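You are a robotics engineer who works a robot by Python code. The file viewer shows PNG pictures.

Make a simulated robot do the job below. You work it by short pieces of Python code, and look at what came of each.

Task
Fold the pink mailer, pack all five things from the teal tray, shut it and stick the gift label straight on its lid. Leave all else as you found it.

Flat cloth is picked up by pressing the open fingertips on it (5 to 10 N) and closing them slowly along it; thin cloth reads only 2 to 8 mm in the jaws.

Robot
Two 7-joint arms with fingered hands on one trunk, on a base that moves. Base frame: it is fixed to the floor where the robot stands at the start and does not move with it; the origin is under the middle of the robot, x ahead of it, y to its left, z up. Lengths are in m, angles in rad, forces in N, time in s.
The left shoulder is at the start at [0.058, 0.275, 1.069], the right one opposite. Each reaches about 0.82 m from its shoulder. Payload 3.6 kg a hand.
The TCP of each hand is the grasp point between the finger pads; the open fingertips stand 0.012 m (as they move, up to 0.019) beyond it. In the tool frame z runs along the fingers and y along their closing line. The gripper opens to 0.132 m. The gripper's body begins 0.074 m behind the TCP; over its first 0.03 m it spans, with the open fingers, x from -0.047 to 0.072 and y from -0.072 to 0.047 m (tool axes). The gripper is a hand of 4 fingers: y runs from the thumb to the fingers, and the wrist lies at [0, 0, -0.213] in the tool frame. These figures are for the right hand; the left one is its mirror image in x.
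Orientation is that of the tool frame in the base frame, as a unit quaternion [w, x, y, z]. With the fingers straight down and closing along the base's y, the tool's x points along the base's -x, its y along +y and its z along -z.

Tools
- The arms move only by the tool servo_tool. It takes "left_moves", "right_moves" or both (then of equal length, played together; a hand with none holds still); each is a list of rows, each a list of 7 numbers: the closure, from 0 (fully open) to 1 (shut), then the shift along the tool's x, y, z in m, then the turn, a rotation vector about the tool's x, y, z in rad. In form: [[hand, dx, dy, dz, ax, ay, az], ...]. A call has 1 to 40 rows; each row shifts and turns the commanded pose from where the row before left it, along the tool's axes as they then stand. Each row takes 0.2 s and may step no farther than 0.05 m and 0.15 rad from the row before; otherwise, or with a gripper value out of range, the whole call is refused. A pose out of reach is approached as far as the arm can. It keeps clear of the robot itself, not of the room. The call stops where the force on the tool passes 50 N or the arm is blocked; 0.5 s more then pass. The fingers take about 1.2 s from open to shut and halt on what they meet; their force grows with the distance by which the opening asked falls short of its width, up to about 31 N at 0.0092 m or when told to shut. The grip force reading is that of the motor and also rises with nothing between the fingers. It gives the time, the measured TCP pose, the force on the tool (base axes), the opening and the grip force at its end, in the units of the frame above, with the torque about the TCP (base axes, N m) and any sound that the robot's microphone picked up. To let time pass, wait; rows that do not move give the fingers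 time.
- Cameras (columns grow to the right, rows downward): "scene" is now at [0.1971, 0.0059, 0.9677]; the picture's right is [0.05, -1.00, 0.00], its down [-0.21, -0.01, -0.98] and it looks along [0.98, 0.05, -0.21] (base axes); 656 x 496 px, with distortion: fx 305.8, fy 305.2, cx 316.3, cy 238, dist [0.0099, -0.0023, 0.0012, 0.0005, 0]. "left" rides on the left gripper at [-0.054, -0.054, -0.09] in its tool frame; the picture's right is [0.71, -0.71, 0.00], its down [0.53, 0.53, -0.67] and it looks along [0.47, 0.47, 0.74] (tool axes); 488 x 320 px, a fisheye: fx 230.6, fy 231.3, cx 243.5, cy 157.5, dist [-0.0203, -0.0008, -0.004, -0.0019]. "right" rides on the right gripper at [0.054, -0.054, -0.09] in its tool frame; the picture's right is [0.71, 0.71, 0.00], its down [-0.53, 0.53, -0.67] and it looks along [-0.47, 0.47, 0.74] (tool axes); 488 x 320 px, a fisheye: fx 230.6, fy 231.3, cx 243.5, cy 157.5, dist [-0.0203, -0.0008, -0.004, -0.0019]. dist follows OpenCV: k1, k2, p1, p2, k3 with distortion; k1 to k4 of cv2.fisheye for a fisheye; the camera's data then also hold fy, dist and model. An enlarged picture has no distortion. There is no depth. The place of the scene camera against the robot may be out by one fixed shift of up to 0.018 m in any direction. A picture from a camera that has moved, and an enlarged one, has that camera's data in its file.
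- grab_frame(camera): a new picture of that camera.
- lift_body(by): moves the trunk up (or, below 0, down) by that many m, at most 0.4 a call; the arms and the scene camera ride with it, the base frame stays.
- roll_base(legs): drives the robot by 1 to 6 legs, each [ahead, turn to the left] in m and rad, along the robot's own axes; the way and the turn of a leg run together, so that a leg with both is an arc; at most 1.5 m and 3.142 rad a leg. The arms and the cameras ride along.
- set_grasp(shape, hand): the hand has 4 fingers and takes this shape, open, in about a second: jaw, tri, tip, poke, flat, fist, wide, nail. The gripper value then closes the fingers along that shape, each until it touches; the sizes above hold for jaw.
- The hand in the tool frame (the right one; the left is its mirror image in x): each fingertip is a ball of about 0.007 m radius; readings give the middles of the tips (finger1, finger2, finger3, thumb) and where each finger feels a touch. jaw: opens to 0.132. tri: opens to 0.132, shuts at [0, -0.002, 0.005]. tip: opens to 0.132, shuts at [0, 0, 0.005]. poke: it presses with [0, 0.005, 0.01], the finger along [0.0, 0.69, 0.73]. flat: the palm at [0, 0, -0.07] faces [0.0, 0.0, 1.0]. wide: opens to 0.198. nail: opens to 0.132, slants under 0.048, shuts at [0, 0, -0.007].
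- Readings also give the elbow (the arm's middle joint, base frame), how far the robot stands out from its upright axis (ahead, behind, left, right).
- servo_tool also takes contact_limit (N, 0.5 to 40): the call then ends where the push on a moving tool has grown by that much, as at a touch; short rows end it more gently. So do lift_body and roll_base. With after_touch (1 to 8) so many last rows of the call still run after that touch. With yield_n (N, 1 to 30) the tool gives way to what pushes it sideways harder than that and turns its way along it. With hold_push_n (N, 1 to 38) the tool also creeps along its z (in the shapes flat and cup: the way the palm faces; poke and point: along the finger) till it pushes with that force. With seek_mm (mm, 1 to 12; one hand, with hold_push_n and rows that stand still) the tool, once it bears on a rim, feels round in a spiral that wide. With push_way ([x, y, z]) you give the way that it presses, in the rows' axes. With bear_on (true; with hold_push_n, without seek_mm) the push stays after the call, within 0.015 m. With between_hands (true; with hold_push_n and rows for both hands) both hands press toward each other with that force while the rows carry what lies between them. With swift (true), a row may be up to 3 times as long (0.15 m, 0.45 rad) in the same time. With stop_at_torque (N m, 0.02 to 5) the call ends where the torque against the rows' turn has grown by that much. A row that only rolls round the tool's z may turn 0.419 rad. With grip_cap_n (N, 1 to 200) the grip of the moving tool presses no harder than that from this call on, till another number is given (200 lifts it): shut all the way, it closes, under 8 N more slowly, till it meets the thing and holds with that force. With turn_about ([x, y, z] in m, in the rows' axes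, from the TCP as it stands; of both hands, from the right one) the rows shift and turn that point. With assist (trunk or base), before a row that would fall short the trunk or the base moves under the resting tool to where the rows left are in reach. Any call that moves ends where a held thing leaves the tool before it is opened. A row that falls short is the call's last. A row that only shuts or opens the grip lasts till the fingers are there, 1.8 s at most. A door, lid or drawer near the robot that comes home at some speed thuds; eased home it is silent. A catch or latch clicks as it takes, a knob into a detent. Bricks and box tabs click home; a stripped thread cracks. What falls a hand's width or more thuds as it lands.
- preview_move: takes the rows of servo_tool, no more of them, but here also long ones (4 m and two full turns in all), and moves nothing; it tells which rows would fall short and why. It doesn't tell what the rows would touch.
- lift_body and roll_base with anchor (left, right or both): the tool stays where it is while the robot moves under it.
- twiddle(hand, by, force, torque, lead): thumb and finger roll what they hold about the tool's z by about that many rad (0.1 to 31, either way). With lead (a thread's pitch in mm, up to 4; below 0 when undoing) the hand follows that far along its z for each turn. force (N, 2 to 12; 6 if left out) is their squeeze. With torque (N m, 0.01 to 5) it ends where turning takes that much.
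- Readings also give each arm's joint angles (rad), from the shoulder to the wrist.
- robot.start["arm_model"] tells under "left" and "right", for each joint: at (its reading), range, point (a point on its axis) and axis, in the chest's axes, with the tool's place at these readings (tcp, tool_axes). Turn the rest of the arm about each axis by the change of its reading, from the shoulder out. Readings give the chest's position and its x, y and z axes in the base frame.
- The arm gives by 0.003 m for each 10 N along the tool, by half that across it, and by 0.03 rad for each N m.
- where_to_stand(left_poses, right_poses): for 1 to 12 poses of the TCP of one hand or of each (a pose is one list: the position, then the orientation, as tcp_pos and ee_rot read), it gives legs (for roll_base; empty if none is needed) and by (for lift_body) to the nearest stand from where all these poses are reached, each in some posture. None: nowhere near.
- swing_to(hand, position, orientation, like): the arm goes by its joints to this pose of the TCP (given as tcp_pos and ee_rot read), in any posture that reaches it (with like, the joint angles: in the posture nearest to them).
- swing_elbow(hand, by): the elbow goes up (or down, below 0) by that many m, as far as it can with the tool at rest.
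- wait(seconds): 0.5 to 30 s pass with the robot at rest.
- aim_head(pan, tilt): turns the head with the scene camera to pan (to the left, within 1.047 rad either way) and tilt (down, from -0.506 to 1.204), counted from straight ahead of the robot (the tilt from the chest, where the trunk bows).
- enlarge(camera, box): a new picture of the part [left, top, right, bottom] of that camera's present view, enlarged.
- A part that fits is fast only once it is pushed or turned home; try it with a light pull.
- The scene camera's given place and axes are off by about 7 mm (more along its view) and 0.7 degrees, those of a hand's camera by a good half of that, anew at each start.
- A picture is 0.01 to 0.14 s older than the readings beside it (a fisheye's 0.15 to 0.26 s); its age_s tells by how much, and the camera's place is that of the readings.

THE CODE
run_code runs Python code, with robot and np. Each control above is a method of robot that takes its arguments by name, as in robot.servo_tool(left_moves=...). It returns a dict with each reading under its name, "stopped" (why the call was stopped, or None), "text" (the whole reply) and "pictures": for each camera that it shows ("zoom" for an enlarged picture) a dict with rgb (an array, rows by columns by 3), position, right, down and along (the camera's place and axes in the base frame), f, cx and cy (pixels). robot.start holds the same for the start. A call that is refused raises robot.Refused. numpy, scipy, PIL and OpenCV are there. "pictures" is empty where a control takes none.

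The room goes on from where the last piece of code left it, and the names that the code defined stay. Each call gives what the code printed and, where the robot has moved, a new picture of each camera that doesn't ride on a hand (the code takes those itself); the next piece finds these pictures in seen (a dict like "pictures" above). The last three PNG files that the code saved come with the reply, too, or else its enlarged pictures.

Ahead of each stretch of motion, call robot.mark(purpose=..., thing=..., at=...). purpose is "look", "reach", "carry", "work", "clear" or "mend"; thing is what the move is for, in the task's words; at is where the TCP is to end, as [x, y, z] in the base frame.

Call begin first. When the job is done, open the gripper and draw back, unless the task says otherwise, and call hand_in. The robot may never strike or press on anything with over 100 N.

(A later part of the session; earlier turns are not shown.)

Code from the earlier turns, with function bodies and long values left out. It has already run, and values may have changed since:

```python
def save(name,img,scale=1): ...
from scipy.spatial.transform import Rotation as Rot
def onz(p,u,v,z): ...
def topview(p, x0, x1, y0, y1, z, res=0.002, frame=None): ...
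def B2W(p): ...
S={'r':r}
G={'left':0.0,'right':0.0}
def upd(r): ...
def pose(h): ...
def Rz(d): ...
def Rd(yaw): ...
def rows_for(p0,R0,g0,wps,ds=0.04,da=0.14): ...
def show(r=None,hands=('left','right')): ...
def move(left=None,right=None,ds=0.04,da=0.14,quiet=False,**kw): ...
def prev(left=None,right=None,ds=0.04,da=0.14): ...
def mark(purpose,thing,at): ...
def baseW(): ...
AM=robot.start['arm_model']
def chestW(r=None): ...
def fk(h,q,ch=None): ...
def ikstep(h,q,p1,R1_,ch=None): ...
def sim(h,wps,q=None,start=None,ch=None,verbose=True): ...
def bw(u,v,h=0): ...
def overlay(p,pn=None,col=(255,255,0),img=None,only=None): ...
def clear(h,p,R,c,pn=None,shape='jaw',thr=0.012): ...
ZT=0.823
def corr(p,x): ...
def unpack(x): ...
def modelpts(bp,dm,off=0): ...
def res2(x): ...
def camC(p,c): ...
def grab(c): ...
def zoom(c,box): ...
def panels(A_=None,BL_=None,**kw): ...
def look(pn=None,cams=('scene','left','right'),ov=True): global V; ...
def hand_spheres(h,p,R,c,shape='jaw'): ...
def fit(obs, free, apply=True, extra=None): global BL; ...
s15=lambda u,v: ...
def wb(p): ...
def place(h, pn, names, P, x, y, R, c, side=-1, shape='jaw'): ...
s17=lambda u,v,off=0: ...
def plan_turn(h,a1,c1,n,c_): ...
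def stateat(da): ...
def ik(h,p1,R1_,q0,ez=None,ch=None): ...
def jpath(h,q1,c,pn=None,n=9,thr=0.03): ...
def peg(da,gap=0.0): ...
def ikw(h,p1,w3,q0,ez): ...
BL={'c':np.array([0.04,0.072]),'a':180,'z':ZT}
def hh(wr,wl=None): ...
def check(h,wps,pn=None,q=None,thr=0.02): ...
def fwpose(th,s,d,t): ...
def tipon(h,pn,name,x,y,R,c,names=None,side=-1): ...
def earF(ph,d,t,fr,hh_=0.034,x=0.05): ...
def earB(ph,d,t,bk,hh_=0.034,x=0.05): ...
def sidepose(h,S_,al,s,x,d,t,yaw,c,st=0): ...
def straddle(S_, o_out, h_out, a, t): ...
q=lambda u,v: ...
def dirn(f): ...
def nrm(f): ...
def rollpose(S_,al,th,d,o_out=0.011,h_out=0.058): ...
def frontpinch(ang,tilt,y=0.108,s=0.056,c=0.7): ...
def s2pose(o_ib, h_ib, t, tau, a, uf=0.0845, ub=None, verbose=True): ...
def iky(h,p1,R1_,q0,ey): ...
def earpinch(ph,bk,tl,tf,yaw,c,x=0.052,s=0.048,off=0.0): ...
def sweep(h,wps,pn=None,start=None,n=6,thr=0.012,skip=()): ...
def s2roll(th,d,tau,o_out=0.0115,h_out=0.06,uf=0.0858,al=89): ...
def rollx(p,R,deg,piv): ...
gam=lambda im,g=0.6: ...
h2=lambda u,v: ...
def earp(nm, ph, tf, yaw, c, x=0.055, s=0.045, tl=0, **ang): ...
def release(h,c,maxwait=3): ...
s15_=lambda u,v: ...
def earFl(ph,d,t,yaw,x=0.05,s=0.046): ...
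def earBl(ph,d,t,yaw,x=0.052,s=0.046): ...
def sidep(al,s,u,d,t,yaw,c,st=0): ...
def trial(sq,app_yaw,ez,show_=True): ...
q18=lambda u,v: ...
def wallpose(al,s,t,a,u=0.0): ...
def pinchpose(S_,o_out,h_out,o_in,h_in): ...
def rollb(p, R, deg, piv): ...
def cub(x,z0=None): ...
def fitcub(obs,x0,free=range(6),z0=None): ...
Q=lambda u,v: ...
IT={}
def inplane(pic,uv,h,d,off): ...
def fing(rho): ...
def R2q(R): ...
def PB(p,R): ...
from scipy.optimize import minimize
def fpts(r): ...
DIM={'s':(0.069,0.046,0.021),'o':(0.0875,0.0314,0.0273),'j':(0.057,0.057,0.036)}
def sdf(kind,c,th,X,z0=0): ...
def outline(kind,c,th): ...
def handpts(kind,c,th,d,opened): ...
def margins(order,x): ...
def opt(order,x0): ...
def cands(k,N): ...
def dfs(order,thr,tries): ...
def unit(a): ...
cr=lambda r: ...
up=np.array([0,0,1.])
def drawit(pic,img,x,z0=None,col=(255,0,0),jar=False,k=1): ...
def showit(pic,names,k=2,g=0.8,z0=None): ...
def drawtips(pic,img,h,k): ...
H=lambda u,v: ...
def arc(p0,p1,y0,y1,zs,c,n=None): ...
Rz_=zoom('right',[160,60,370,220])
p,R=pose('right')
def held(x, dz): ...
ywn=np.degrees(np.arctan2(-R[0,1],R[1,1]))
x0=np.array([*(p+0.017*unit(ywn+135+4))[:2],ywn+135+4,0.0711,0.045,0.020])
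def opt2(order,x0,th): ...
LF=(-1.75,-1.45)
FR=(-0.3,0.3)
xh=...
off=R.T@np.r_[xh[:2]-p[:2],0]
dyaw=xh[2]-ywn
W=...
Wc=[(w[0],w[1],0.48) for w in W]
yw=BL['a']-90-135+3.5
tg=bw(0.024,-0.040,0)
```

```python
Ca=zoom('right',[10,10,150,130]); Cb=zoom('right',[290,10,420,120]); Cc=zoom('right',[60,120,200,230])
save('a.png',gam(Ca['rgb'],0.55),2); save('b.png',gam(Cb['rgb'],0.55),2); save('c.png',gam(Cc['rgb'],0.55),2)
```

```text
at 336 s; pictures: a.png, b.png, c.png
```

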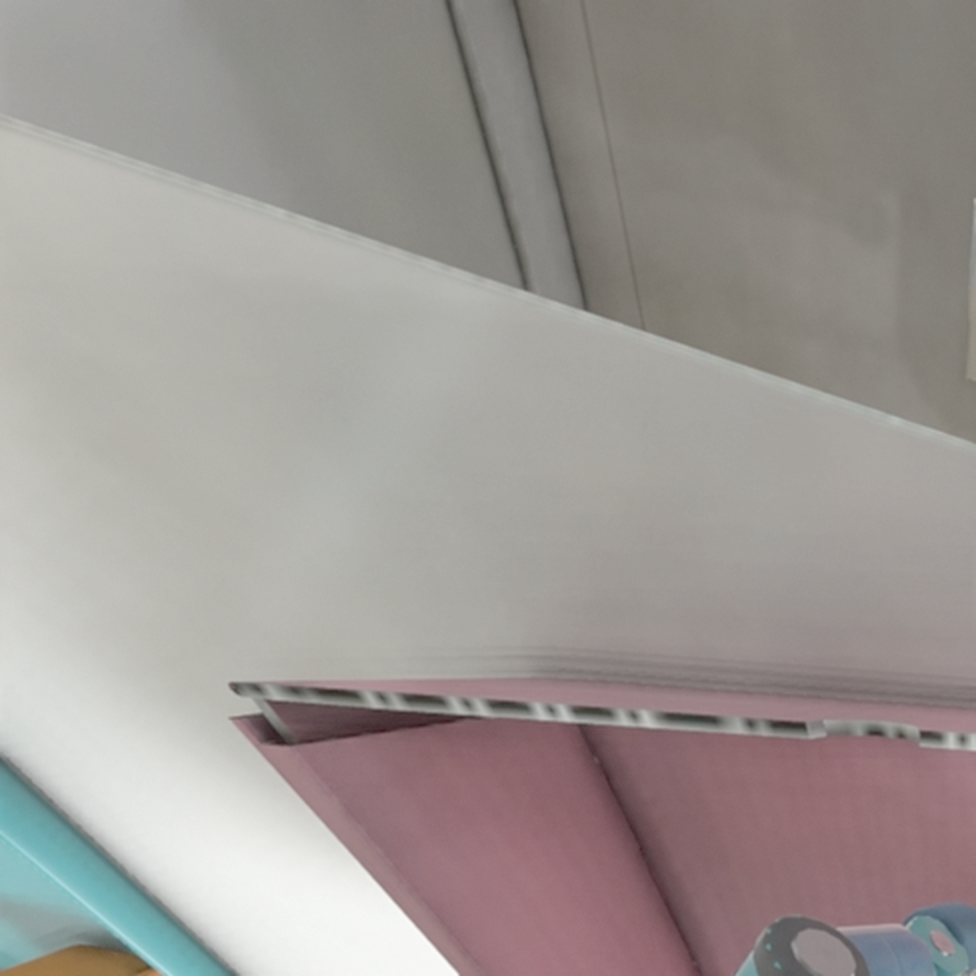

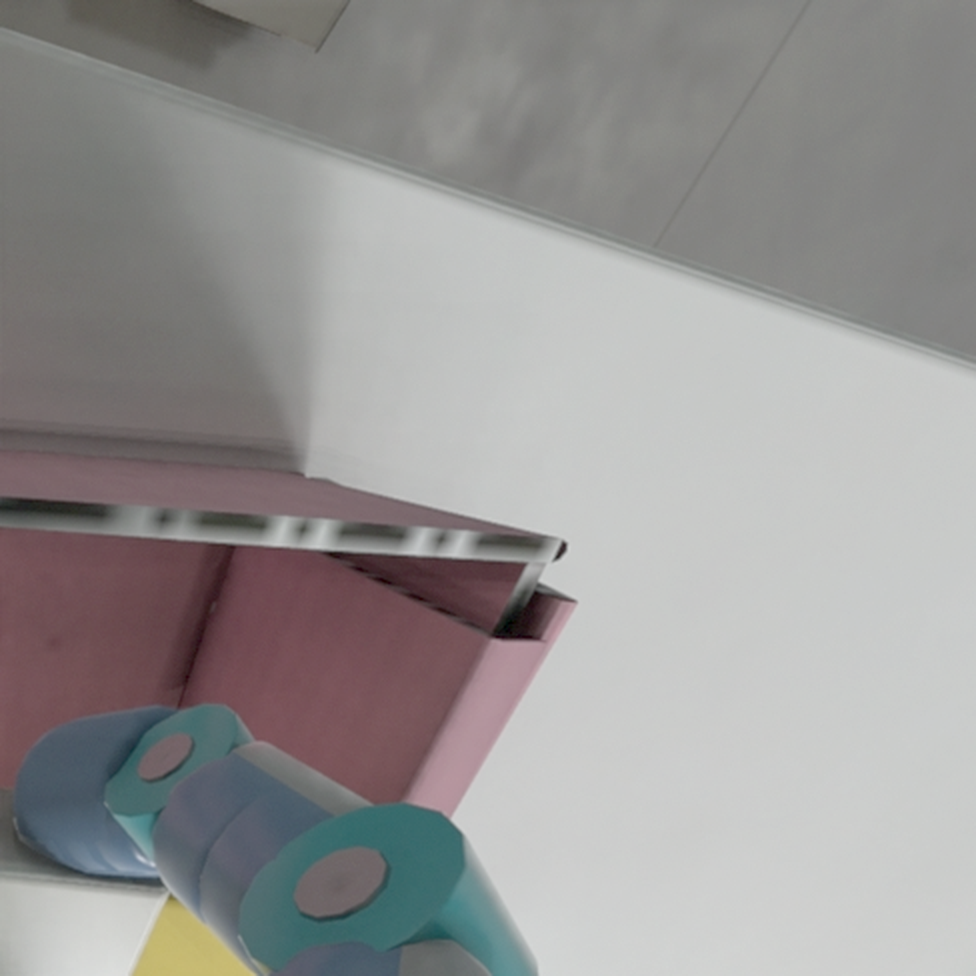

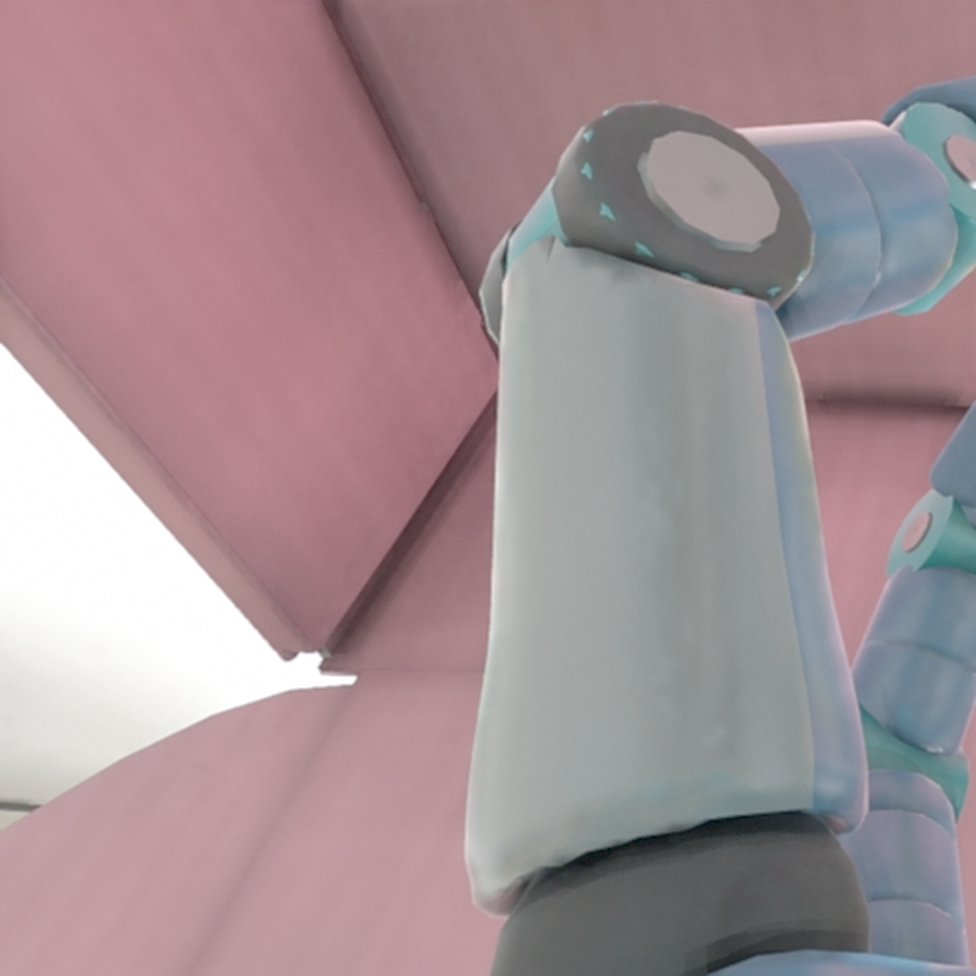

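```python
def B_(pic,u,v,h): return wb(onz(pic,u/2,v/2,ZT+h)).round(4)
print('front top inner R,mid,L',B_(Ca,245,698,0.073),B_(Ca,800,738,0.073),B_(Cb,10,527,0.073),B_(Cb,555,560,0.073))
print('front bottom outer',B_(Ca,520,677,-0.003),B_(Cb,10,452,-0.003),B_(Cb,300,474,-0.003))
print('R top inner',B_(Ca,290,745,0.076),B_(Ca,470,965,0.076),B_(Cc,310,648,0.076),'outer',B_(Ca,228,718,0.076),B_(Cc,285,660,0.076))
print('L top inner',B_(Cb,492,638,0.076),B_(Cb,408,797,0.076),'outer',B_(Cb,577,601,0.076),B_(Cb,453,812,0.076))
print('R floor',B_(Ca,582,730,0),B_(Ca,695,965,0),B_(Cc,420,200,0),'L floor',B_(Cb,232,550,0),B_(Cb,180,703,0))
print('back floor',B_(Cc,820,402,0),B_(Cc,965,406,0),'back top',B_(Cc,322,672,0.073),B_(Cc,460,675,0.073),'lid crease start',B_(Cc,357,680,0.074))
```

```text
front top inner R,mid,L [0.0775 0.1232 0.073 ] [0.0775 0.0163 0.073 ] [ 0.0778 -0.0554  0.073 ] [ 0.0784 -0.1187  0.073 ]
front bottom outer [ 0.0728  0.1316 -0.003 ] [ 0.0735 -0.0689 -0.003 ] [ 0.0735 -0.1218 -0.003 ]
R top inner [0.0703 0.1183 0.076 ] [0.0171 0.1201 0.076 ] [-0.0793  0.1188  0.076 ] outer [0.0744 0.1259 0.076 ] [-0.0837  0.1254  0.076 ]
L top inner [ 0.0705 -0.1141  0.076 ] [ 0.0502 -0.1144  0.076 ] outer [ 0.0751 -0.1216  0.076 ] [ 0.0484 -0.1216  0.076 ]
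R floor [0.0598 0.1178 0.    ] [-0.0337  0.1183  0.    ] [-0.0308  0.1182  0.    ] L floor [ 0.0613 -0.1129  0.    ] [ 0.0326 -0.1128  0.    ]
back floor [-0.0846  0.0447  0.    ] [-0.0838  0.0094  0.    ] back top [-0.0926  0.1244  0.073 ] [-0.0921  0.098   0.073 ] lid crease start [-0.0934  0.1176  0.074 ]
at 336 s; pictures: none, as the robot has not moved
```

```python
BL['c']=bw(-0.003,0.001,0)[:2].copy()
tg=bw(0.0225,-0.043,0)
r=move(right=[(np.r_[tg[:2],0.885],Rd(yw),1.0),(np.r_[tg[:2],0.858],Rd(yw),1.0),(np.r_[tg[:2],0.848],Rd(yw),1.0)])
if not r['stopped'] and np.linalg.norm(r['right_ft_force'])<3:
    r=move(right=[(np.r_[tg[:2],0.836],Rd(yw),1.0,5)],contact_limit=2.0); print(wb(pose('right')[0]))
look(cams=('right',),ov=False)
```

```text
t 337.2 stopped: None
right p [0.1005 0.0163 0.8446] z [-0. -0. -1.] y [ 0.53  0.85 -0.  ] F [ 0.5 -0.1 -0.8] gap 0.0526 gf 8.7 elb [-0.05 -0.11  1.27] q [ 1.88  0.17 -2.45  1.25 -0.57  0.66  2.91]
  > right_touch: [[0.0355, 0.0024, 0.0045], [0.0022, 0.0333, 0.0047], [-0.0241, -0.0023, 0.0045], [0.0031, -0.0228, 0.0043]]
  > right joints allow a turn about the tool's z of: [0.175, -6.109]
  > stops so far: 1
t 338.8 stopped: stopped in row 5 (right hand): the force on the tool changed by as much as was asked; the commanded pose now lies on the row's line, as far along as the tool got
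right p [0.0994 0.0161 0.8414] z [ 0.  0. -1.] y [0.53 0.85 0.  ] F [0.4 0.2 0.3] gap 0.0526 gf 9.1 elb [-0.05 -0.11  1.27] q [ 1.87  0.17 -2.45  1.25 -0.57  0.65  2.91]
  > right_touch: [[0.0374, 0.0012, 0.0051], [0.0034, 0.0323, 0.0057], [-0.0245, -0.002, 0.0044], [0.0034, -0.0224, 0.0042]]
  > right joints allow a turn about the tool's z of: [0.175, -6.109]
  > stops so far: 1
  > stopped in row 5 (right hand): the force on the tool changed by as much as was asked; the commanded pose now lies on the row's line, as far along as the tool got
[ 0.0238 -0.0434  0.0184]
at 339 s; pictures: scene, b.png
```

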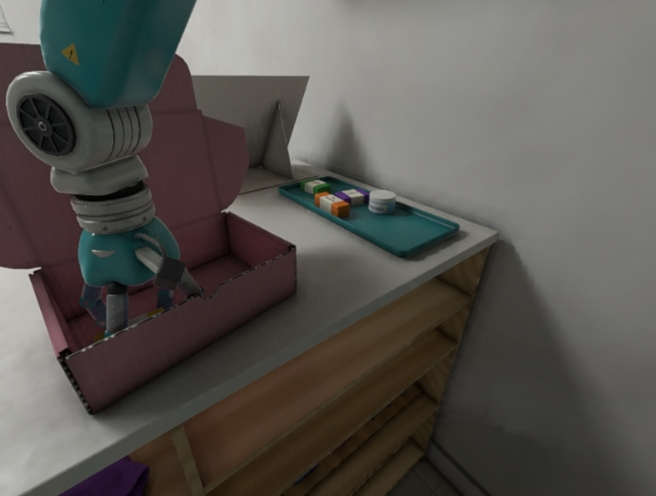

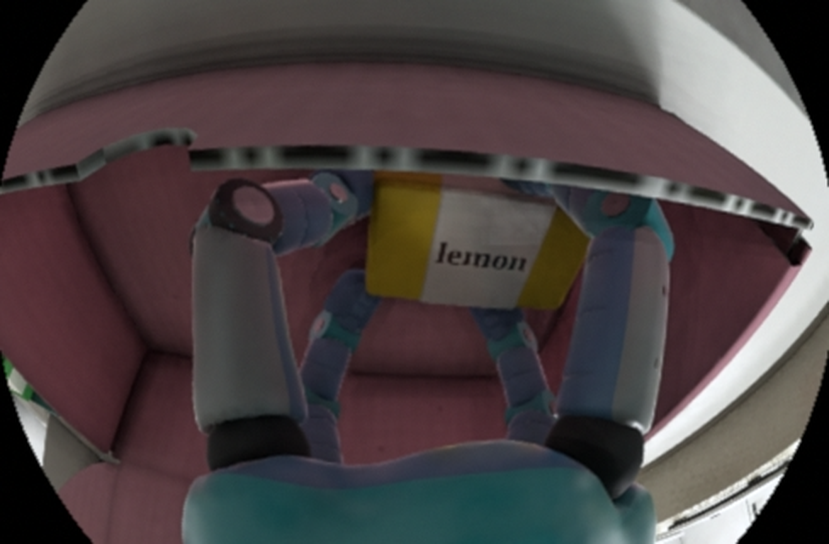

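```python
p,R=pose('right'); mark('clear','lemon soap',p+[0,0,0.09])
r=release('right',cr(0.0452)); print(r['right_ft_force'])
p,R=pose('right')
WO=[(p+up*0.035,R,G['right']),(p+up*0.078,R,G['right']),(np.array([0.075,-0.03,0.945]),Rd(-15),0.42),(np.array([0.0,-0.13,0.965]),Rd(20),0.38)]
sweep('right',WO); q_=check('right',WO)
Lb=zoom('left',[80,0,230,110]); save('a.png',gam(Lb['rgb'],0.7),2)
tv=topview(grab('left'),-0.8,0.15,-0.3,0.5,0.30,res=0.001); save('b.png',gam(tv,0.7))
```

```text
released right [0.045 0.046 0.045 0.045] want 0.045 gf 0.1 waits 0 None None
[0.2, -0.1, 0.1]
  leg 0 [0.1   0.017 0.876] [(12, 'base+/thtip'), (5, 'front+/f1'), (11, 'iR-/f2'), (12, 'sR+/f2')]
  leg 1 [0.1   0.017 0.919] [(12, 'front+/f1')]
  leg 2 [ 0.075 -0.03   0.945] []
  leg 3 [ 0.    -0.13   0.965] []
right elbow [-0.06 -0.11  1.3 ] wrist [0.1  0.02 1.09] min elbow y -0.11 err 0.000 [ 1.95  0.21 -2.43  1.3  -0.56  0.68  2.9 ]
      [0.1   0.017 0.876] ['front+/f1 10', 'sR-/f2 15', 'iR-/f2 14'] [] Rbody/Lf3 139
right elbow [-0.06 -0.12  1.33] wrist [0.1  0.02 1.13] min elbow y -0.12 err 0.000 [ 2.04  0.26 -2.41  1.36 -0.54  0.73  2.9 ]
      [0.1   0.017 0.919] [] [] Rbody/Lf3 139
right elbow [-0.07 -0.16  1.37] wrist [ 0.07 -0.03  1.16] min elbow y -0.16 err 0.000 [ 2.11  0.43 -2.4   1.6  -0.67  0.68  2.66]
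      [ 0.075 -0.03   0.945] [] [] Rf2/Lf3 165
right elbow [-0.11 -0.25  1.41] wrist [-0.   -0.13  1.18] min elbow y -0.25 err 0.000 [ 2.23  0.76 -2.51  2.05 -0.99  0.55  2.21]
      [ 0.    -0.13   0.965] [] [] Rf2/Lf2 268
at 340 s; pictures: scene, a.png, b.png
```

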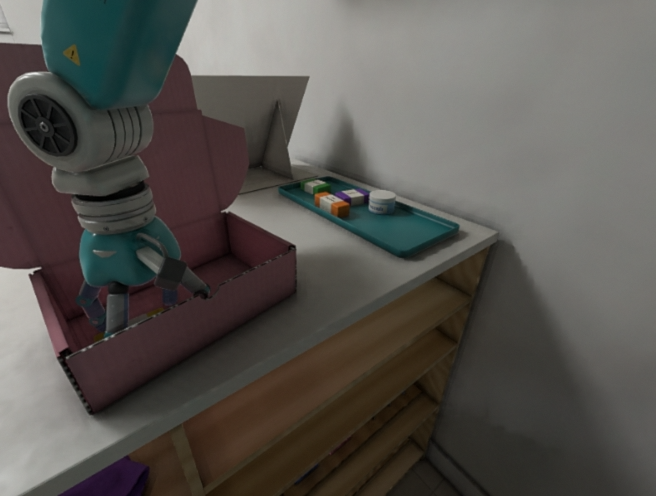

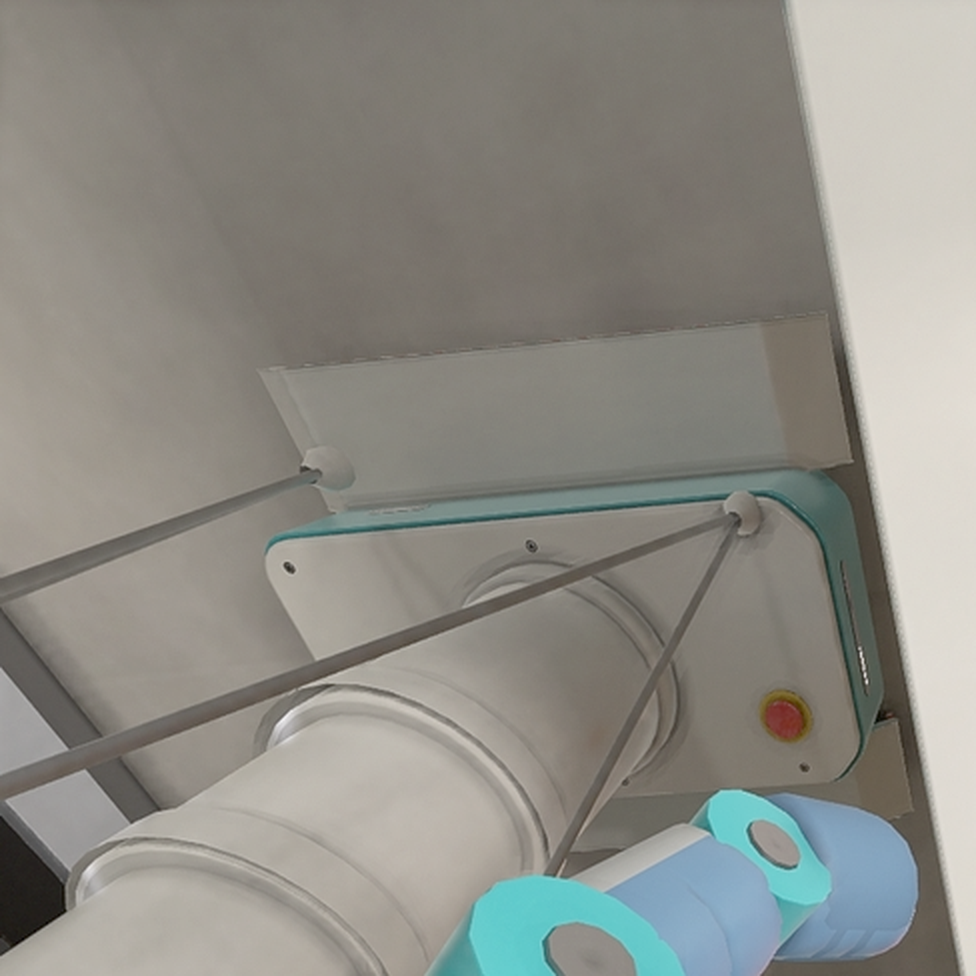

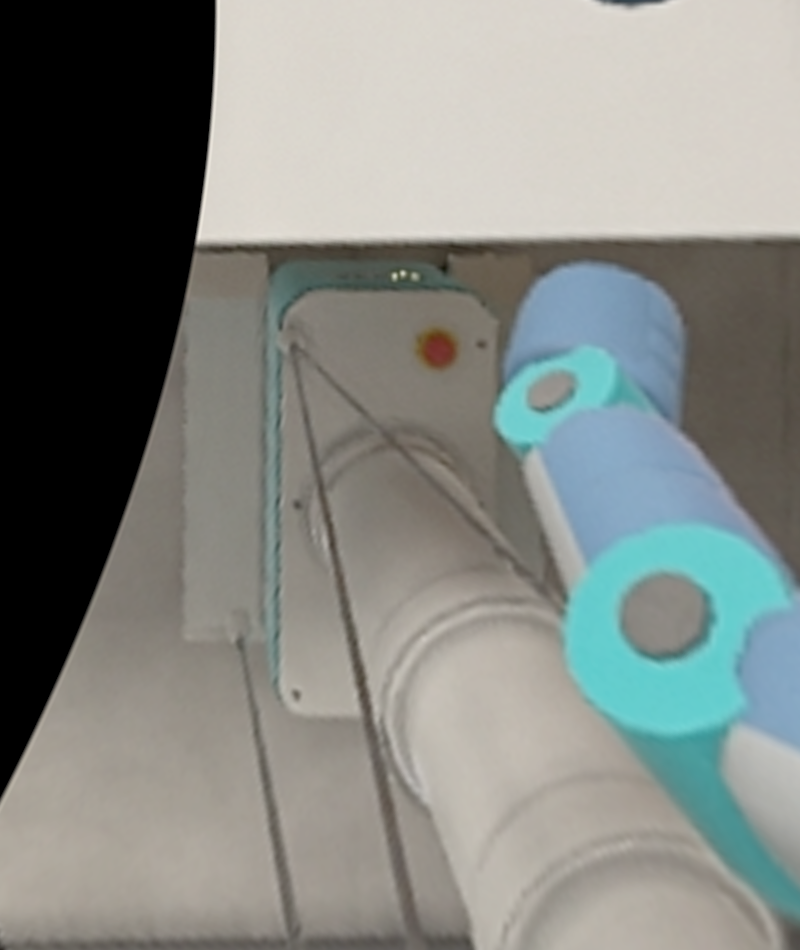

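```python
for z in(0.0,0.05,0.1): print(z,[(onz(Lb,u/2,v/2,z)[:2]-np.array(baseW()[:2])).round(3) for u,v in((828,314),(260,370),(912,812))])
c0,Rc0=chestW(); b0=baseW()
def chest_at(x,y,h,dz=0):
    b=baseW(); c0,Rc0=chestW(); Q_=Rz(h-b[2]); return np.array([x,y,dz])+Q_@(c0-np.array([b[0],b[1],0])),Q_@Rc0
ch=chest_at(-0.358,-0.03,36)
qn=np.array([1.3,0.9,-1.4,1.9,-1.6,1.4,1.2])
ptr=np.array([0.0,-0.16,0.965]); Rtr=Rd(20)
qt,e=ik('right',ptr,Rtr,qn,ez=1.12); print('travel',qt.round(2),e,fk('right',qt)[2][3].round(2))
q0=sim('right',WO[:2],verbose=False)
for f in np.linspace(0,1,6):
    pp,RR,pts,_=fk('right',q0+(qt-q0)*f); print(pp.round(3),RR[:,2].round(2),pts[3].round(2),clear('right',pp,RR,0.42,thr=0.03))
ps,Rs,_,_=fk('right',qt,ch); print('after',ps.round(3))
seq=[(np.array([0.15,-0.3,0.95]),Rd(52)),(np.array([0.365,-0.417,0.90]),Rd(49.7)),(np.array([0.365,-0.417,0.843]),Rd(49.7)),(np.array([0.13,-0.25,0.945]),Rd(52)),(np.array([0.15,-0.065,0.93]),Rd(54)),(np.array([0.15,-0.065,0.843]),Rd(54)),(np.array([0.13,-0.1,0.94]),Rd(54)),(np.array([0.205,-0.46,0.93]),Rd(54)),(np.array([0.205,-0.46,0.86]),Rd(54)),(np.array([0.13,-0.25,0.95]),Rd(52)),(np.array([0.15,0.02,0.93]),Rd(54)),(np.array([0.15,0.02,0.857]),Rd(54))]
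q_=sim('right',seq,q=qt,start=(ps,Rs),ch=ch)
```

```text
0.0 [array([0.239, 0.218]), array([-0.301,  0.224]), array([ 0.232, -0.262])]
0.05 [array([0.248, 0.219]), array([-0.267,  0.224]), array([ 0.241, -0.239])]
0.1 [array([0.257, 0.219]), array([-0.232,  0.225]), array([ 0.251, -0.216])]
travel [ 0.9   0.97 -0.78  2.07 -1.79  1.79  2.36] 2.8940711988176736e-07 [-0.14 -0.4   1.12]
[0.1   0.017 0.92 ] [ 0.  0. -1.] [-0.06 -0.12  1.33] ['front+/f1tip 23', 'sR-/f2tip 27', 'iR-/f2tip 27']
[-0.004  0.029  0.891] [-0.3   0.04 -0.95] [-0.04 -0.18  1.28] ['front+/f3 -8', 'eFR-/f2 10', 'oR-/f2 13', 'sR-/f2 15', 'iR+/f2 19']
[-0.054  0.025  0.903] [-0.43  0.07 -0.9 ] [-0.04 -0.23  1.23] ['front-/f3 18']
[-0.056 -0.003  0.924] [-0.39  0.1  -0.92] [-0.06 -0.29  1.18] []
[-0.029 -0.064  0.942] [-0.23  0.1  -0.97] [-0.09 -0.35  1.14] []
[ 0.    -0.16   0.965] [ 0. -0. -1.] [-0.14 -0.4   1.12] []
after [0.106 0.003 0.965]
right elbow [ 0.   -0.44  1.37] wrist [ 0.15 -0.3   1.16] min elbow y -0.47 err 0.000 [ 0.01  2.19 -0.64  2.18 -1.28  0.75  1.57]
right elbow [ 0.08 -0.43  1.17] wrist [ 0.36 -0.42  1.11] min elbow y -0.47 err 0.000 [ 0.47  1.43 -0.59  0.88 -1.55  1.38  0.84]
right elbow [ 0.09 -0.41  1.13] wrist [ 0.36 -0.42  1.06] min elbow y -0.42 err 0.000 [ 0.47  1.31 -0.62  0.75 -1.59  1.3   0.78]
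right elbow [ 0.02 -0.46  1.33] wrist [ 0.13 -0.25  1.16] min elbow y -0.48 err 0.000 [-0.04  2.03 -0.41  2.27 -1.47  0.93  1.86]
right elbow [ 0.11 -0.35  1.1 ] wrist [ 0.15 -0.07  1.14] min elbow y -0.47 err 0.000 [ 0.64  1.11 -0.62  2.05 -1.86  1.73  2.16]
right elbow [ 0.09 -0.35  1.07] wrist [ 0.15 -0.07  1.06] min elbow y -0.35 err 0.000 [ 0.54  1.02 -0.73  1.94 -2.04  1.58  2.09]
right elbow [ 0.1  -0.39  1.12] wrist [ 0.13 -0.1   1.15] min elbow y -0.39 err 0.000 [ 0.55  1.22 -0.55  2.18 -1.8   1.7   2.19]
right elbow [ 0.   -0.45  1.35] wrist [ 0.2  -0.46  1.14] min elbow y -0.48 err 0.000 [-0.02  2.15 -0.96  1.7  -0.79  0.69  0.7 ]
right elbow [ 0.02 -0.47  1.29] wrist [ 0.2  -0.46  1.07] min elbow y -0.47 err 0.000 [-0.09  1.95 -0.88  1.63 -1.01  0.65  0.84]
right elbow [ 0.02 -0.45  1.34] wrist [ 0.13 -0.25  1.16] min elbow y -0.47 err 0.000 [-0.05  2.06 -0.4   2.27 -1.44  0.91  1.85]
right elbow [ 0.13 -0.26  1.09] wrist [0.15 0.02 1.14] min elbow y -0.48 err 0.000 [ 0.83  0.87 -0.73  1.86 -1.93  1.79  2.21]
right elbow [ 0.11 -0.27  1.06] wrist [0.15 0.02 1.07] min elbow y -0.27 err 0.000 [ 0.74  0.82 -0.81  1.77 -2.06  1.66  2.16]
at 340 s; pictures: none, as the robot has not moved
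```

```python
ch=chest_at(-0.362,-0.03,37,-0.08)
for ez in(1.10,1.16):
    qt,e=ik('right',ptr+up*0.0,Rd(30),qn,ez=ez-0.08,ch=chest_at(*baseW(),-0.08)); ps,Rs,_,_=fk('right',qt,ch); print('after',ez,ps.round(3),qt.round(2),e)
    q_=sim('right',seq,q=qt,start=(ps,Rs),ch=ch)
```

```text
after 1.1 [0.102 0.011 0.965] [ 1.02  0.97 -0.65  2.07 -1.62  1.96  2.23] 0.00015867242365648733
right elbow [-0.03 -0.51  1.08] wrist [ 0.15 -0.3   1.16] min elbow y -0.51 err 0.000 [-0.43  1.35  0.69  2.15 -1.58  1.88  1.65]
right elbow [ 0.08 -0.43  1.09] wrist [ 0.36 -0.42  1.11] min elbow y -0.51 err 0.000 [ 0.38  1.42 -0.12  0.93 -1.81  1.68  0.84]
right elbow [ 0.08 -0.42  1.06] wrist [ 0.36 -0.42  1.06] min elbow y -0.43 err 0.000 [ 0.35  1.34 -0.15  0.89 -1.84  1.57  0.82]
right elbow [-0.   -0.5   1.12] wrist [ 0.13 -0.25  1.16] min elbow y -0.51 err 0.000 [-0.42  1.52  0.56  2.25 -1.5   1.69  1.85]
right elbow [ 0.07 -0.29  1.31] wrist [ 0.15 -0.07  1.14] min elbow y -0.48 err 0.000 [-0.85  2.57  0.63  1.96 -1.01  0.9   1.94]
right elbow [ 0.09 -0.28  1.26] wrist [ 0.15 -0.08  1.06] min elbow y -0.28 err 0.012 [-1.15  2.57  0.75  1.95 -1.26  0.76  2.08]
right elbow [ 0.06 -0.35  1.29] wrist [ 0.13 -0.1   1.15] min elbow y -0.35 err 0.000 [-0.88  2.35  0.76  2.1  -1.18  1.04  2.04]
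right elbow [-0.07 -0.54  1.12] wrist [ 0.2  -0.46  1.14] min elbow y -0.54 err 0.000 [-0.86  1.38  0.9   1.67 -1.59  1.65  1.01]
right elbow [-0.07 -0.54  1.1 ] wrist [ 0.2  -0.46  1.07] min elbow y -0.54 err 0.000 [-0.8   1.35  0.67  1.66 -1.65  1.48  1.  ]
right elbow [-0.01 -0.5   1.17] wrist [ 0.13 -0.25  1.16] min elbow y -0.54 err 0.000 [-0.69  1.64  0.74  2.23 -1.43  1.55  1.83]
right elbow [ 0.09 -0.27  1.27] wrist [ 0.14 -0.01  1.15] min elbow y -0.47 err 0.031 [-1.15  2.57  1.09  1.85 -1.17  1.06  2.1 ]
right elbow [ 0.09 -0.28  1.27] wrist [ 0.14 -0.04  1.1 ] min elbow y -0.28 err 0.062 [-1.15  2.57  0.91  1.94 -1.24  0.83  2.13]
after 1.16 [0.102 0.011 0.965] [ 1.04  1.   -0.69  2.07 -1.6   1.92  2.24] 2.956454198193609e-07
right elbow [-0.04 -0.43  1.33] wrist [ 0.15 -0.3   1.16] min elbow y -0.46 err 0.000 [ 0.31  2.38 -0.8   2.19 -1.01  0.89  1.36]
right elbow [ 0.08 -0.43  1.13] wrist [ 0.36 -0.42  1.11] min elbow y -0.46 err 0.000 [ 0.53  1.58 -0.63  0.94 -1.45  1.49  0.85]
right elbow [ 0.08 -0.43  1.11] wrist [ 0.36 -0.42  1.06] min elbow y -0.43 err 0.000 [ 0.48  1.5  -0.65  0.9  -1.47  1.39  0.84]
right elbow [-0.03 -0.42  1.34] wrist [ 0.13 -0.25  1.16] min elbow y -0.46 err 0.000 [ 0.15  2.36 -0.55  2.28 -1.06  0.86  1.59]
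right elbow [ 0.07 -0.29  1.31] wrist [ 0.15 -0.07  1.14] min elbow y -0.42 err 0.000 [-0.85  2.57  0.63  1.96 -1.01  0.9   1.94]
right elbow [ 0.09 -0.28  1.26] wrist [ 0.15 -0.08  1.06] min elbow y -0.28 err 0.012 [-1.15  2.57  0.75  1.95 -1.26  0.76  2.08]
right elbow [ 0.06 -0.35  1.29] wrist [ 0.13 -0.1   1.15] min elbow y -0.35 err 0.000 [-0.88  2.35  0.76  2.1  -1.18  1.04  2.04]
right elbow [-0.07 -0.54  1.12] wrist [ 0.2  -0.46  1.14] min elbow y -0.54 err 0.000 [-0.86  1.38  0.9   1.67 -1.59  1.65  1.01]
right elbow [-0.07 -0.54  1.1 ] wrist [ 0.2  -0.46  1.07] min elbow y -0.54 err 0.000 [-0.8   1.35  0.67  1.66 -1.65  1.48  1.  ]
right elbow [-0.01 -0.5   1.17] wrist [ 0.13 -0.25  1.16] min elbow y -0.54 err 0.000 [-0.69  1.64  0.74  2.23 -1.43  1.55  1.83]
right elbow [ 0.09 -0.27  1.27] wrist [ 0.14 -0.01  1.15] min elbow y -0.47 err 0.031 [-1.15  2.57  1.09  1.85 -1.17  1.06  2.1 ]
right elbow [ 0.09 -0.28  1.27] wrist [ 0.14 -0.04  1.1 ] min elbow y -0.28 err 0.062 [-1.15  2.57  0.91  1.94 -1.24  0.83  2.13]
at 340 s; pictures: none, as the robot has not moved
```

```python
def simq(h,wps,q,start,ch):
    p,R=start; lo,hi=np.array(AM[h]['range']).T; E=[];Qs=[];em=0
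    for w in wps:
        for row in rows_for(p,R,0,[w]):
            p=p+R@np.array(row[1:4]); R=R@Rot.from_rotvec(row[4:]).as_matrix()
            q,e=ikstep(h,q,p,R,ch); E.append(fk(h,q,ch)[2][3]); Qs.append(q); em=max(em,e)
    E=np.array(E);Qs=np.array(Qs); return 'ymin %.2f z %.2f..%.2f err %.3f j2 %.2f..%.2f j4 %.2f..%.2f j6max %.2f j1min %.2f'%(E[:,1].min(),E[:,2].min(),E[:,2].max(),em,Qs[:,1].min(),Qs[:,1].max(),Qs[:,3].min(),Qs[:,3].max(),Qs[:,5].max(),Qs[:,0].min())
via=[(np.array([0.14,-0.14,0.94]),Rd(52)),(np.array([0.19,-0.28,0.93]),Rd(52))]
seq=via+[(np.array([0.365,-0.417,0.90]),Rd(49.7)),(np.array([0.365,-0.417,0.843]),Rd(49.7)),(np.array([0.365,-0.417,0.89]),Rd(49.7))]+via[::-1]+[(np.array([0.15,-0.065,0.93]),Rd(54)),(np.array([0.15,-0.065,0.843]),Rd(54)),(np.array([0.14,-0.07,0.93]),Rd(54))]+via+[(np.array([0.205,-0.46,0.90]),Rd(54)),(np.array([0.205,-0.46,0.86]),Rd(54)),(np.array([0.205,-0.45,0.91]),Rd(54))]+via[::-1]+[(np.array([0.15,0.02,0.93]),Rd(54)),(np.array([0.15,0.02,0.857]),Rd(54))]
for (bx,by,bh) in((-0.362,-0.03,37),(-0.36,0.0,42),(-0.355,-0.07,28)):
  for dz in(0,0.05):
    for ez in(1.04,1.09):
        ch=chest_at(bx,by,bh,dz); ps=np.array([0.10,-0.01,0.945]); Rs=Rd(55)
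        qt,e=ik('right',ps,Rs,qn,ez=ez,ch=ch); print((bx,by,bh),dz,ez,qt.round(2),simq('right',seq,qt,(ps,Rs),ch))
```

```text
(-0.362, -0.03, 37) 0 1.04 [ 0.67  0.86 -0.56  2.11 -1.94  1.96  2.31] ymin -0.54 z 1.05..1.24 err 0.000 j2 0.84..1.69 j4 0.73..2.20 j6max 1.93 j1min -0.81
(-0.362, -0.03, 37) 0 1.09 [ 0.75  0.96 -0.68  2.11 -1.87  1.84  2.36] ymin -0.53 z 1.07..1.37 err 0.108 j2 1.04..2.57 j4 0.73..2.20 j6max 1.80 j1min -1.15
(-0.362, -0.03, 37) 0.05 1.04 [ 0.53  0.75 -0.52  2.06 -2.14  1.96  2.19] ymin -0.53 z 1.06..1.20 err 0.000 j2 0.72..1.37 j4 0.51..2.14 j6max 1.93 j1min -0.65
(-0.362, -0.03, 37) 0.05 1.09 [ 0.6   0.84 -0.63  2.06 -2.06  1.86  2.26] ymin -0.53 z 1.08..1.28 err 0.000 j2 0.77..1.67 j4 0.51..2.15 j6max 1.82 j1min -0.79
(-0.36, 0.0, 42) 0 1.04 [ 0.45  1.   -0.37  2.27 -1.9   1.96  2.33] ymin -0.50 z 1.07..1.23 err 0.000 j2 1.02..1.68 j4 0.71..2.31 j6max 1.91 j1min -0.94
(-0.36, 0.0, 42) 0 1.09 [ 0.52  1.11 -0.48  2.27 -1.84  1.84  2.37] ymin -0.50 z 1.11..1.37 err 0.062 j2 1.20..2.57 j4 0.72..2.31 j6max 1.77 j1min -1.15
(-0.36, 0.0, 42) 0.05 1.04 [ 0.32  0.87 -0.35  2.22 -2.11  1.96  2.21] ymin -0.49 z 1.07..1.20 err 0.000 j2 0.89..1.37 j4 0.49..2.25 j6max 1.91 j1min -0.85
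(-0.36, 0.0, 42) 0.05 1.09 [ 0.37  0.97 -0.45  2.22 -2.04  1.85  2.27] ymin -0.49 z 1.09..1.30 err 0.000 j2 0.95..1.74 j4 0.49..2.26 j6max 1.80 j1min -1.01
(-0.355, -0.07, 28) 0 1.04 [ 0.9   0.59 -0.72  1.84 -2.03  1.96  2.23] ymin -0.58 z 1.03..1.17 err 0.000 j2 0.50..1.49 j4 0.65..2.01 j6max 1.95 j1min -0.18
(-0.355, -0.07, 28) 0 1.09 [ 0.98  0.67 -0.85  1.84 -1.93  1.84  2.29] ymin -0.57 z 1.06..1.23 err 0.000 j2 0.54..1.71 j4 0.66..2.02 j6max 1.83 j1min -0.06
(-0.355, -0.07, 28) 0.05 1.04 [ 0.76  0.49 -0.67  1.79 -2.23  1.96  2.11] ymin -0.57 z 1.05..1.16 err 0.000 j2 0.41..1.29 j4 0.33..1.96 j6max 1.95 j1min -0.13
(-0.355, -0.07, 28) 0.05 1.09 [ 0.83  0.57 -0.78  1.8  -2.12  1.86  2.18] ymin -0.57 z 1.07..1.21 err 0.000 j2 0.46..1.47 j4 0.34..1.97 j6max 1.85 j1min -0.10
at 340 s; pictures: none, as the robot has not moved
```

```python
p,R=pose('right')
WO=[(p+up*0.035,R,G['right']),(p+up*0.076,R,G['right']),(np.array([0.08,-0.02,0.942]),Rd(-12),0.42),(np.array([0.03,-0.10,0.955]),Rd(22),0.40)]
q_=sim('right',WO)
mark('clear','lemon soap',WO[-1][0])
if fk('right',q_)[2][3][1]>-0.27:
    r=move(right=WO)
    ez=B2W(r['right_elbow'])[2]
    r=upd(robot.swing_elbow(hand='right',by=float(1.09-ez))); show(r,('right',))
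look(panels(),cams=('scene','right'),ov=False)
```

```text
right elbow [-0.06 -0.11  1.3 ] wrist [0.1  0.02 1.09] min elbow y -0.11 err 0.000 [ 1.95  0.21 -2.43  1.3  -0.56  0.68  2.9 ]
right elbow [-0.06 -0.12  1.33] wrist [0.1  0.02 1.13] min elbow y -0.12 err 0.000 [ 2.03  0.26 -2.41  1.36 -0.55  0.72  2.9 ]
right elbow [-0.07 -0.16  1.36] wrist [ 0.08 -0.02  1.15] min elbow y -0.16 err 0.000 [ 2.09  0.41 -2.38  1.55 -0.67  0.7   2.62]
right elbow [-0.09 -0.24  1.39] wrist [ 0.03 -0.1   1.17] min elbow y -0.24 err 0.000 [ 2.15  0.68 -2.42  1.9  -0.95  0.62  2.16]
t 343.2 stopped: None
right p [ 0.029  -0.1005  0.9533] z [ 0.  0. -1.] y [-0.38  0.93  0.  ] F [ 0.1  0.6 -0.2] gap 0.0783 gf 0.3 elb [-0.09 -0.26  1.38] q [ 2.08  0.76 -2.31  1.91 -1.09  0.71  2.25]
  > right joints allow a turn about the tool's z of: [1.047, -5.411]
  > stops so far: 1
t 345.6 stopped: None
right p [ 0.0292 -0.1003  0.9536] z [ 0.  0. -1.] y [-0.37  0.93  0.  ] F [-0.3  1.1  0.1] gap 0.0783 gf 0.1 elb [-0.11 -0.35  1.09] q [ 0.96  0.74 -0.81  1.9  -1.89  1.85  2.35]
  > stops so far: 1
at 346 s; pictures: scene, a.png, b.png
```

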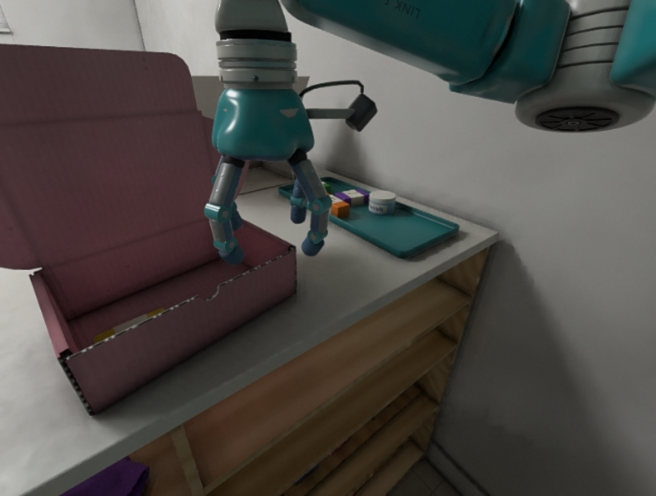

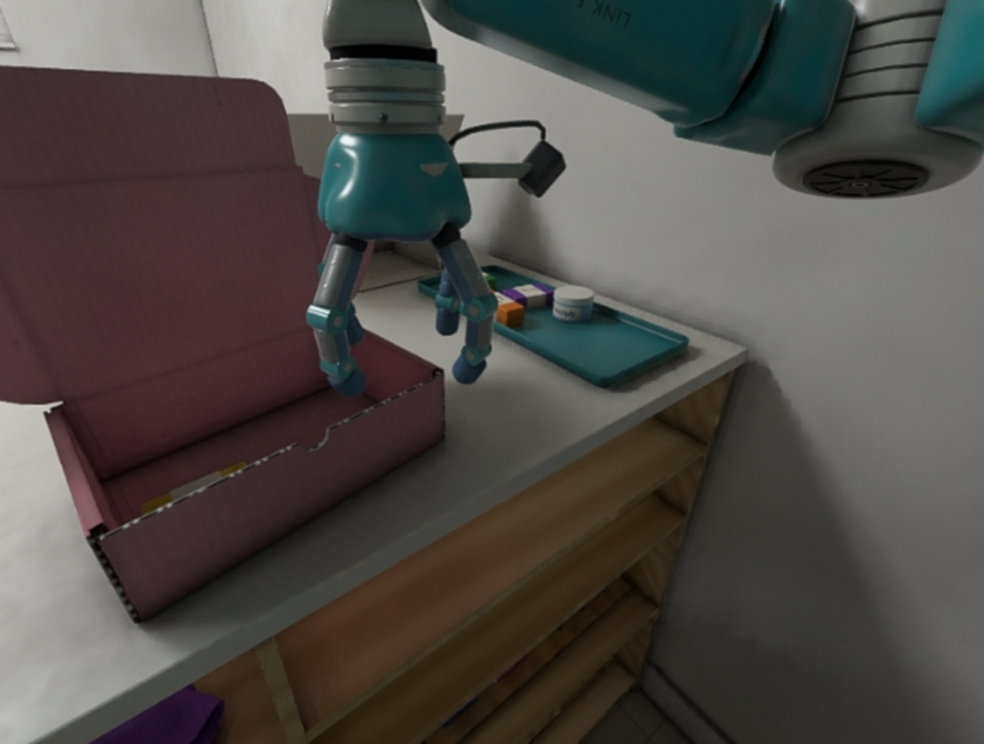

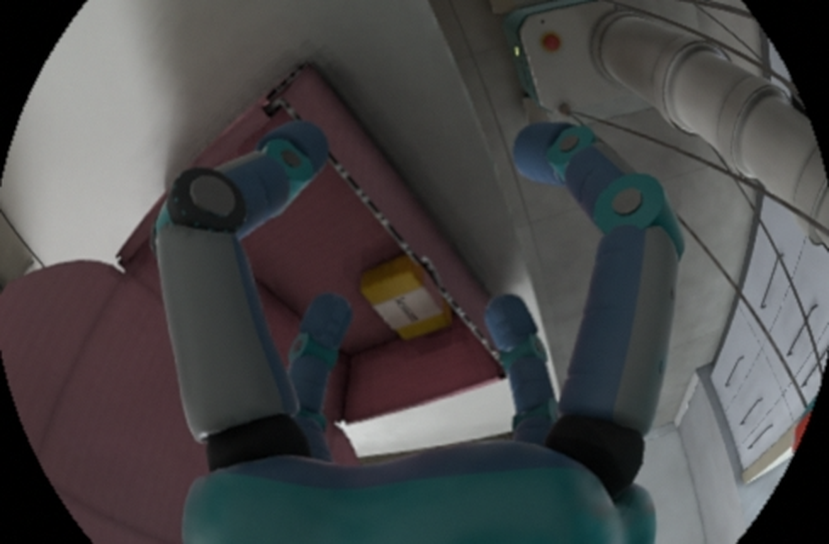

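```python
mark('reach','mint soap',[0.07,0.15,1.0])
r=upd(robot.lift_body(by=0.05)); print(r['stopped'])
r=upd(robot.roll_base(legs=[[0,1.883],[-0.094,0],[0,-1.14]])); show(r,('left','right')); print(baseW(),chestW()[0])
look(panels(),cams=('scene','right'),ov=True)
```

```text
None
t 355.7 stopped: None
left p [-0.1495  0.3842  1.0223] z [ 0. -0. -1.] y [-0.13 -0.99  0.  ] F [-0.7 -0.3  0.4] gap 0.0506 gf 0.1 elb [-0.41  0.51  1.2 ] q [ 1.17  0.78 -1.03  1.9  -1.74  1.71  2.  ]
right p [0.084  0.1276 1.0042] z [ 0.  0. -1.] y [-0.9   0.43  0.  ] F [-0.1  0.2  0.9] gap 0.0784 gf 0.0 elb [ 0.15 -0.15  1.16] q [ 1.01  0.78 -0.88  1.9  -1.84  1.79  2.36]
  > stops so far: 1
(np.float64(-0.3574457924835569), np.float64(-0.01670194586419643), np.float64(41.606300060652245)) [-0.3562 -0.0105  1.2487]
at 356 s; pictures: scene, a.png, b.png
```

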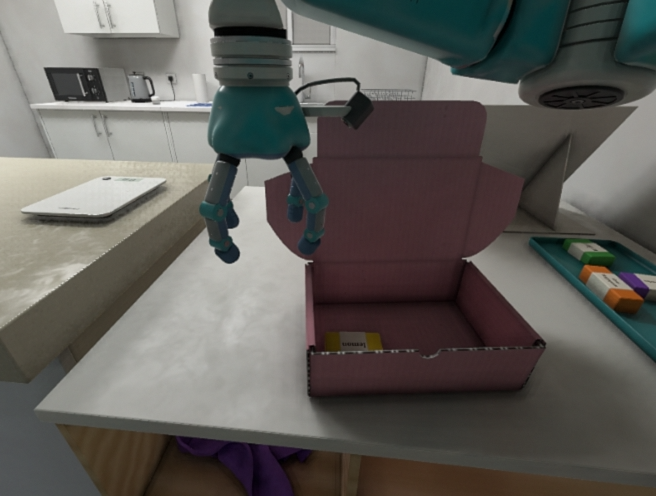

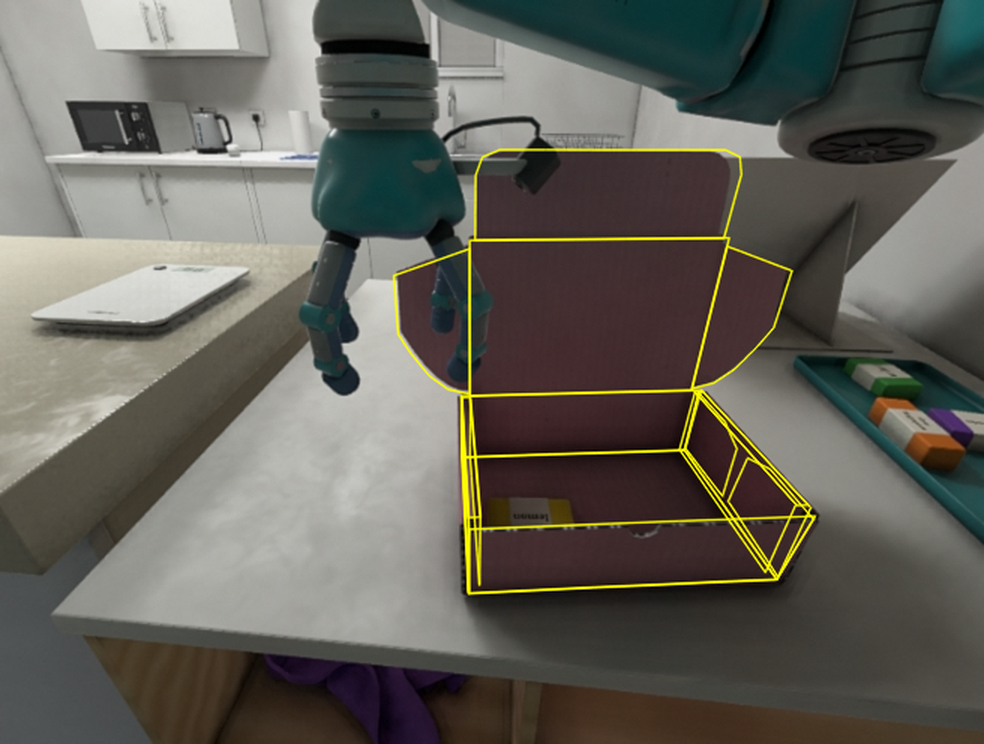

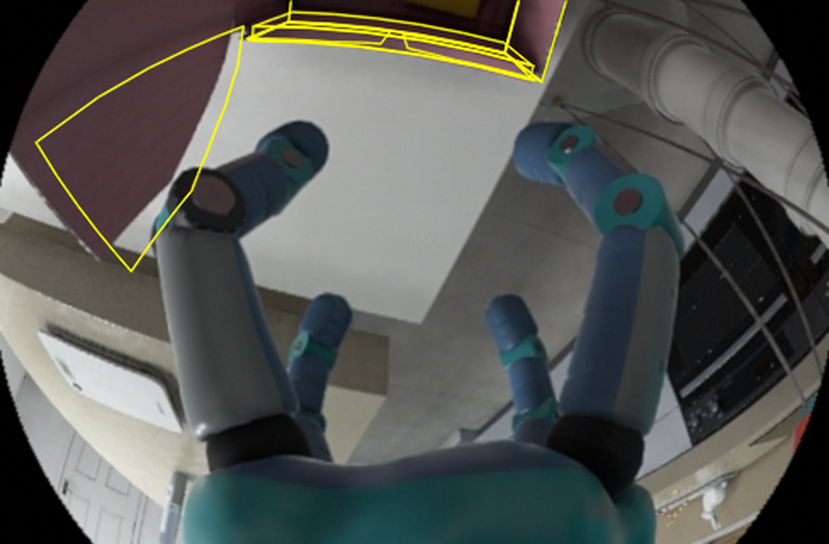

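```python
r=upd(robot.aim_head(pan=-1.04,tilt=0.55))
sc=grab('scene'); save('a.png',showit(sc,['mint','orange','lav','jar'],k=1.6))
IT['mint'][:2]=[0.390,-0.416]
it=IT['mint']; hc=np.array([it[0],it[1],0])-0.019*unit(it[2]); yw=it[2]+45
W=[(np.array([0.11,-0.02,0.975]),Rd(60),0.38),(np.array([0.135,-0.15,0.95]),Rd(56),0.36),(np.array([0.19,-0.28,0.93]),Rd(53),0.33),(np.array([0.31,-0.385,0.91]),Rd(50.5),0.3),(hc+[0,0,0.893],Rd(yw),cr(0.054))]
sweep('right',W); q_=check('right',W+[(hc+[0,0,0.842],Rd(yw),0.33)]); prev(right=W+[(hc+[0,0,0.842],Rd(yw),0.33)])
print(simq('right',W+seq[3:],np.array(S['r']['right_joint angles']),pose('right'),None))
```

```text
leg 0 [ 0.11  -0.02   0.975] []
  leg 1 [ 0.135 -0.15   0.95 ] []
  leg 2 [ 0.19 -0.28  0.93] []
  leg 3 [ 0.31  -0.385  0.91 ] []
  leg 4 [ 0.371 -0.418  0.893] []
right elbow [ 0.14 -0.31  1.18] wrist [ 0.11 -0.02  1.19] min elbow y -0.31 err 0.000 [ 0.66  1.22 -0.75  2.22 -1.82  1.62  2.29]
      [ 0.11  -0.02   0.975] [] [] Rf2/Lf2 372
right elbow [ 0.08 -0.41  1.28] wrist [ 0.13 -0.15  1.16] min elbow y -0.41 err 0.000 [ 0.22  1.69 -0.62  2.28 -1.75  1.18  2.08]
      [ 0.135 -0.15   0.95 ] [] [] Rf2/Lf2 496
right elbow [ 0.06 -0.41  1.36] wrist [ 0.19 -0.28  1.14] min elbow y -0.42 err 0.000 [-0.04  2.01 -0.75  2.03 -1.42  0.69  1.58]
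      [ 0.19 -0.28  0.93] [] ['shelf/arm -13'] Rf2/Lf2 636
right elbow [ 0.07 -0.42  1.28] wrist [ 0.31 -0.38  1.12] min elbow y -0.42 err 0.000 [ 0.05  1.73 -0.76  1.31 -1.16  0.95  0.96]
      [ 0.31  -0.385  0.91 ] [] [] Rf2/Lf2 786
right elbow [ 0.1  -0.39  1.21] wrist [ 0.37 -0.42  1.11] min elbow y -0.42 err 0.000 [ 0.32  1.45 -0.76  0.74 -1.29  1.19  0.7 ]
      [ 0.371 -0.418  0.893] [] [] Rf2/Lf2 848
right elbow [ 0.11 -0.36  1.16] wrist [ 0.37 -0.42  1.05] min elbow y -0.38 err 0.000 [ 0.39  1.29 -0.79  0.51 -1.33  1.16  0.59]
      [ 0.371 -0.418  0.842] ['table/f1tip 10', 'tray/f1tip -8'] [] Rf2/Lf2 858
21 rows: every row is in reach
right fingertips at the last pose, as now bent (base frame): [[0.717, 0.645, 0.834], [0.747, 0.588, 0.834], [0.689, 0.558, 0.834], [0.659, 0.615, 0.834]]
ymin -0.43 z 1.09..1.38 err 0.000 j2 0.89..2.10 j4 0.61..2.29 j6max 1.77 j1min -0.37
at 357 s; pictures: scene, a.png
```

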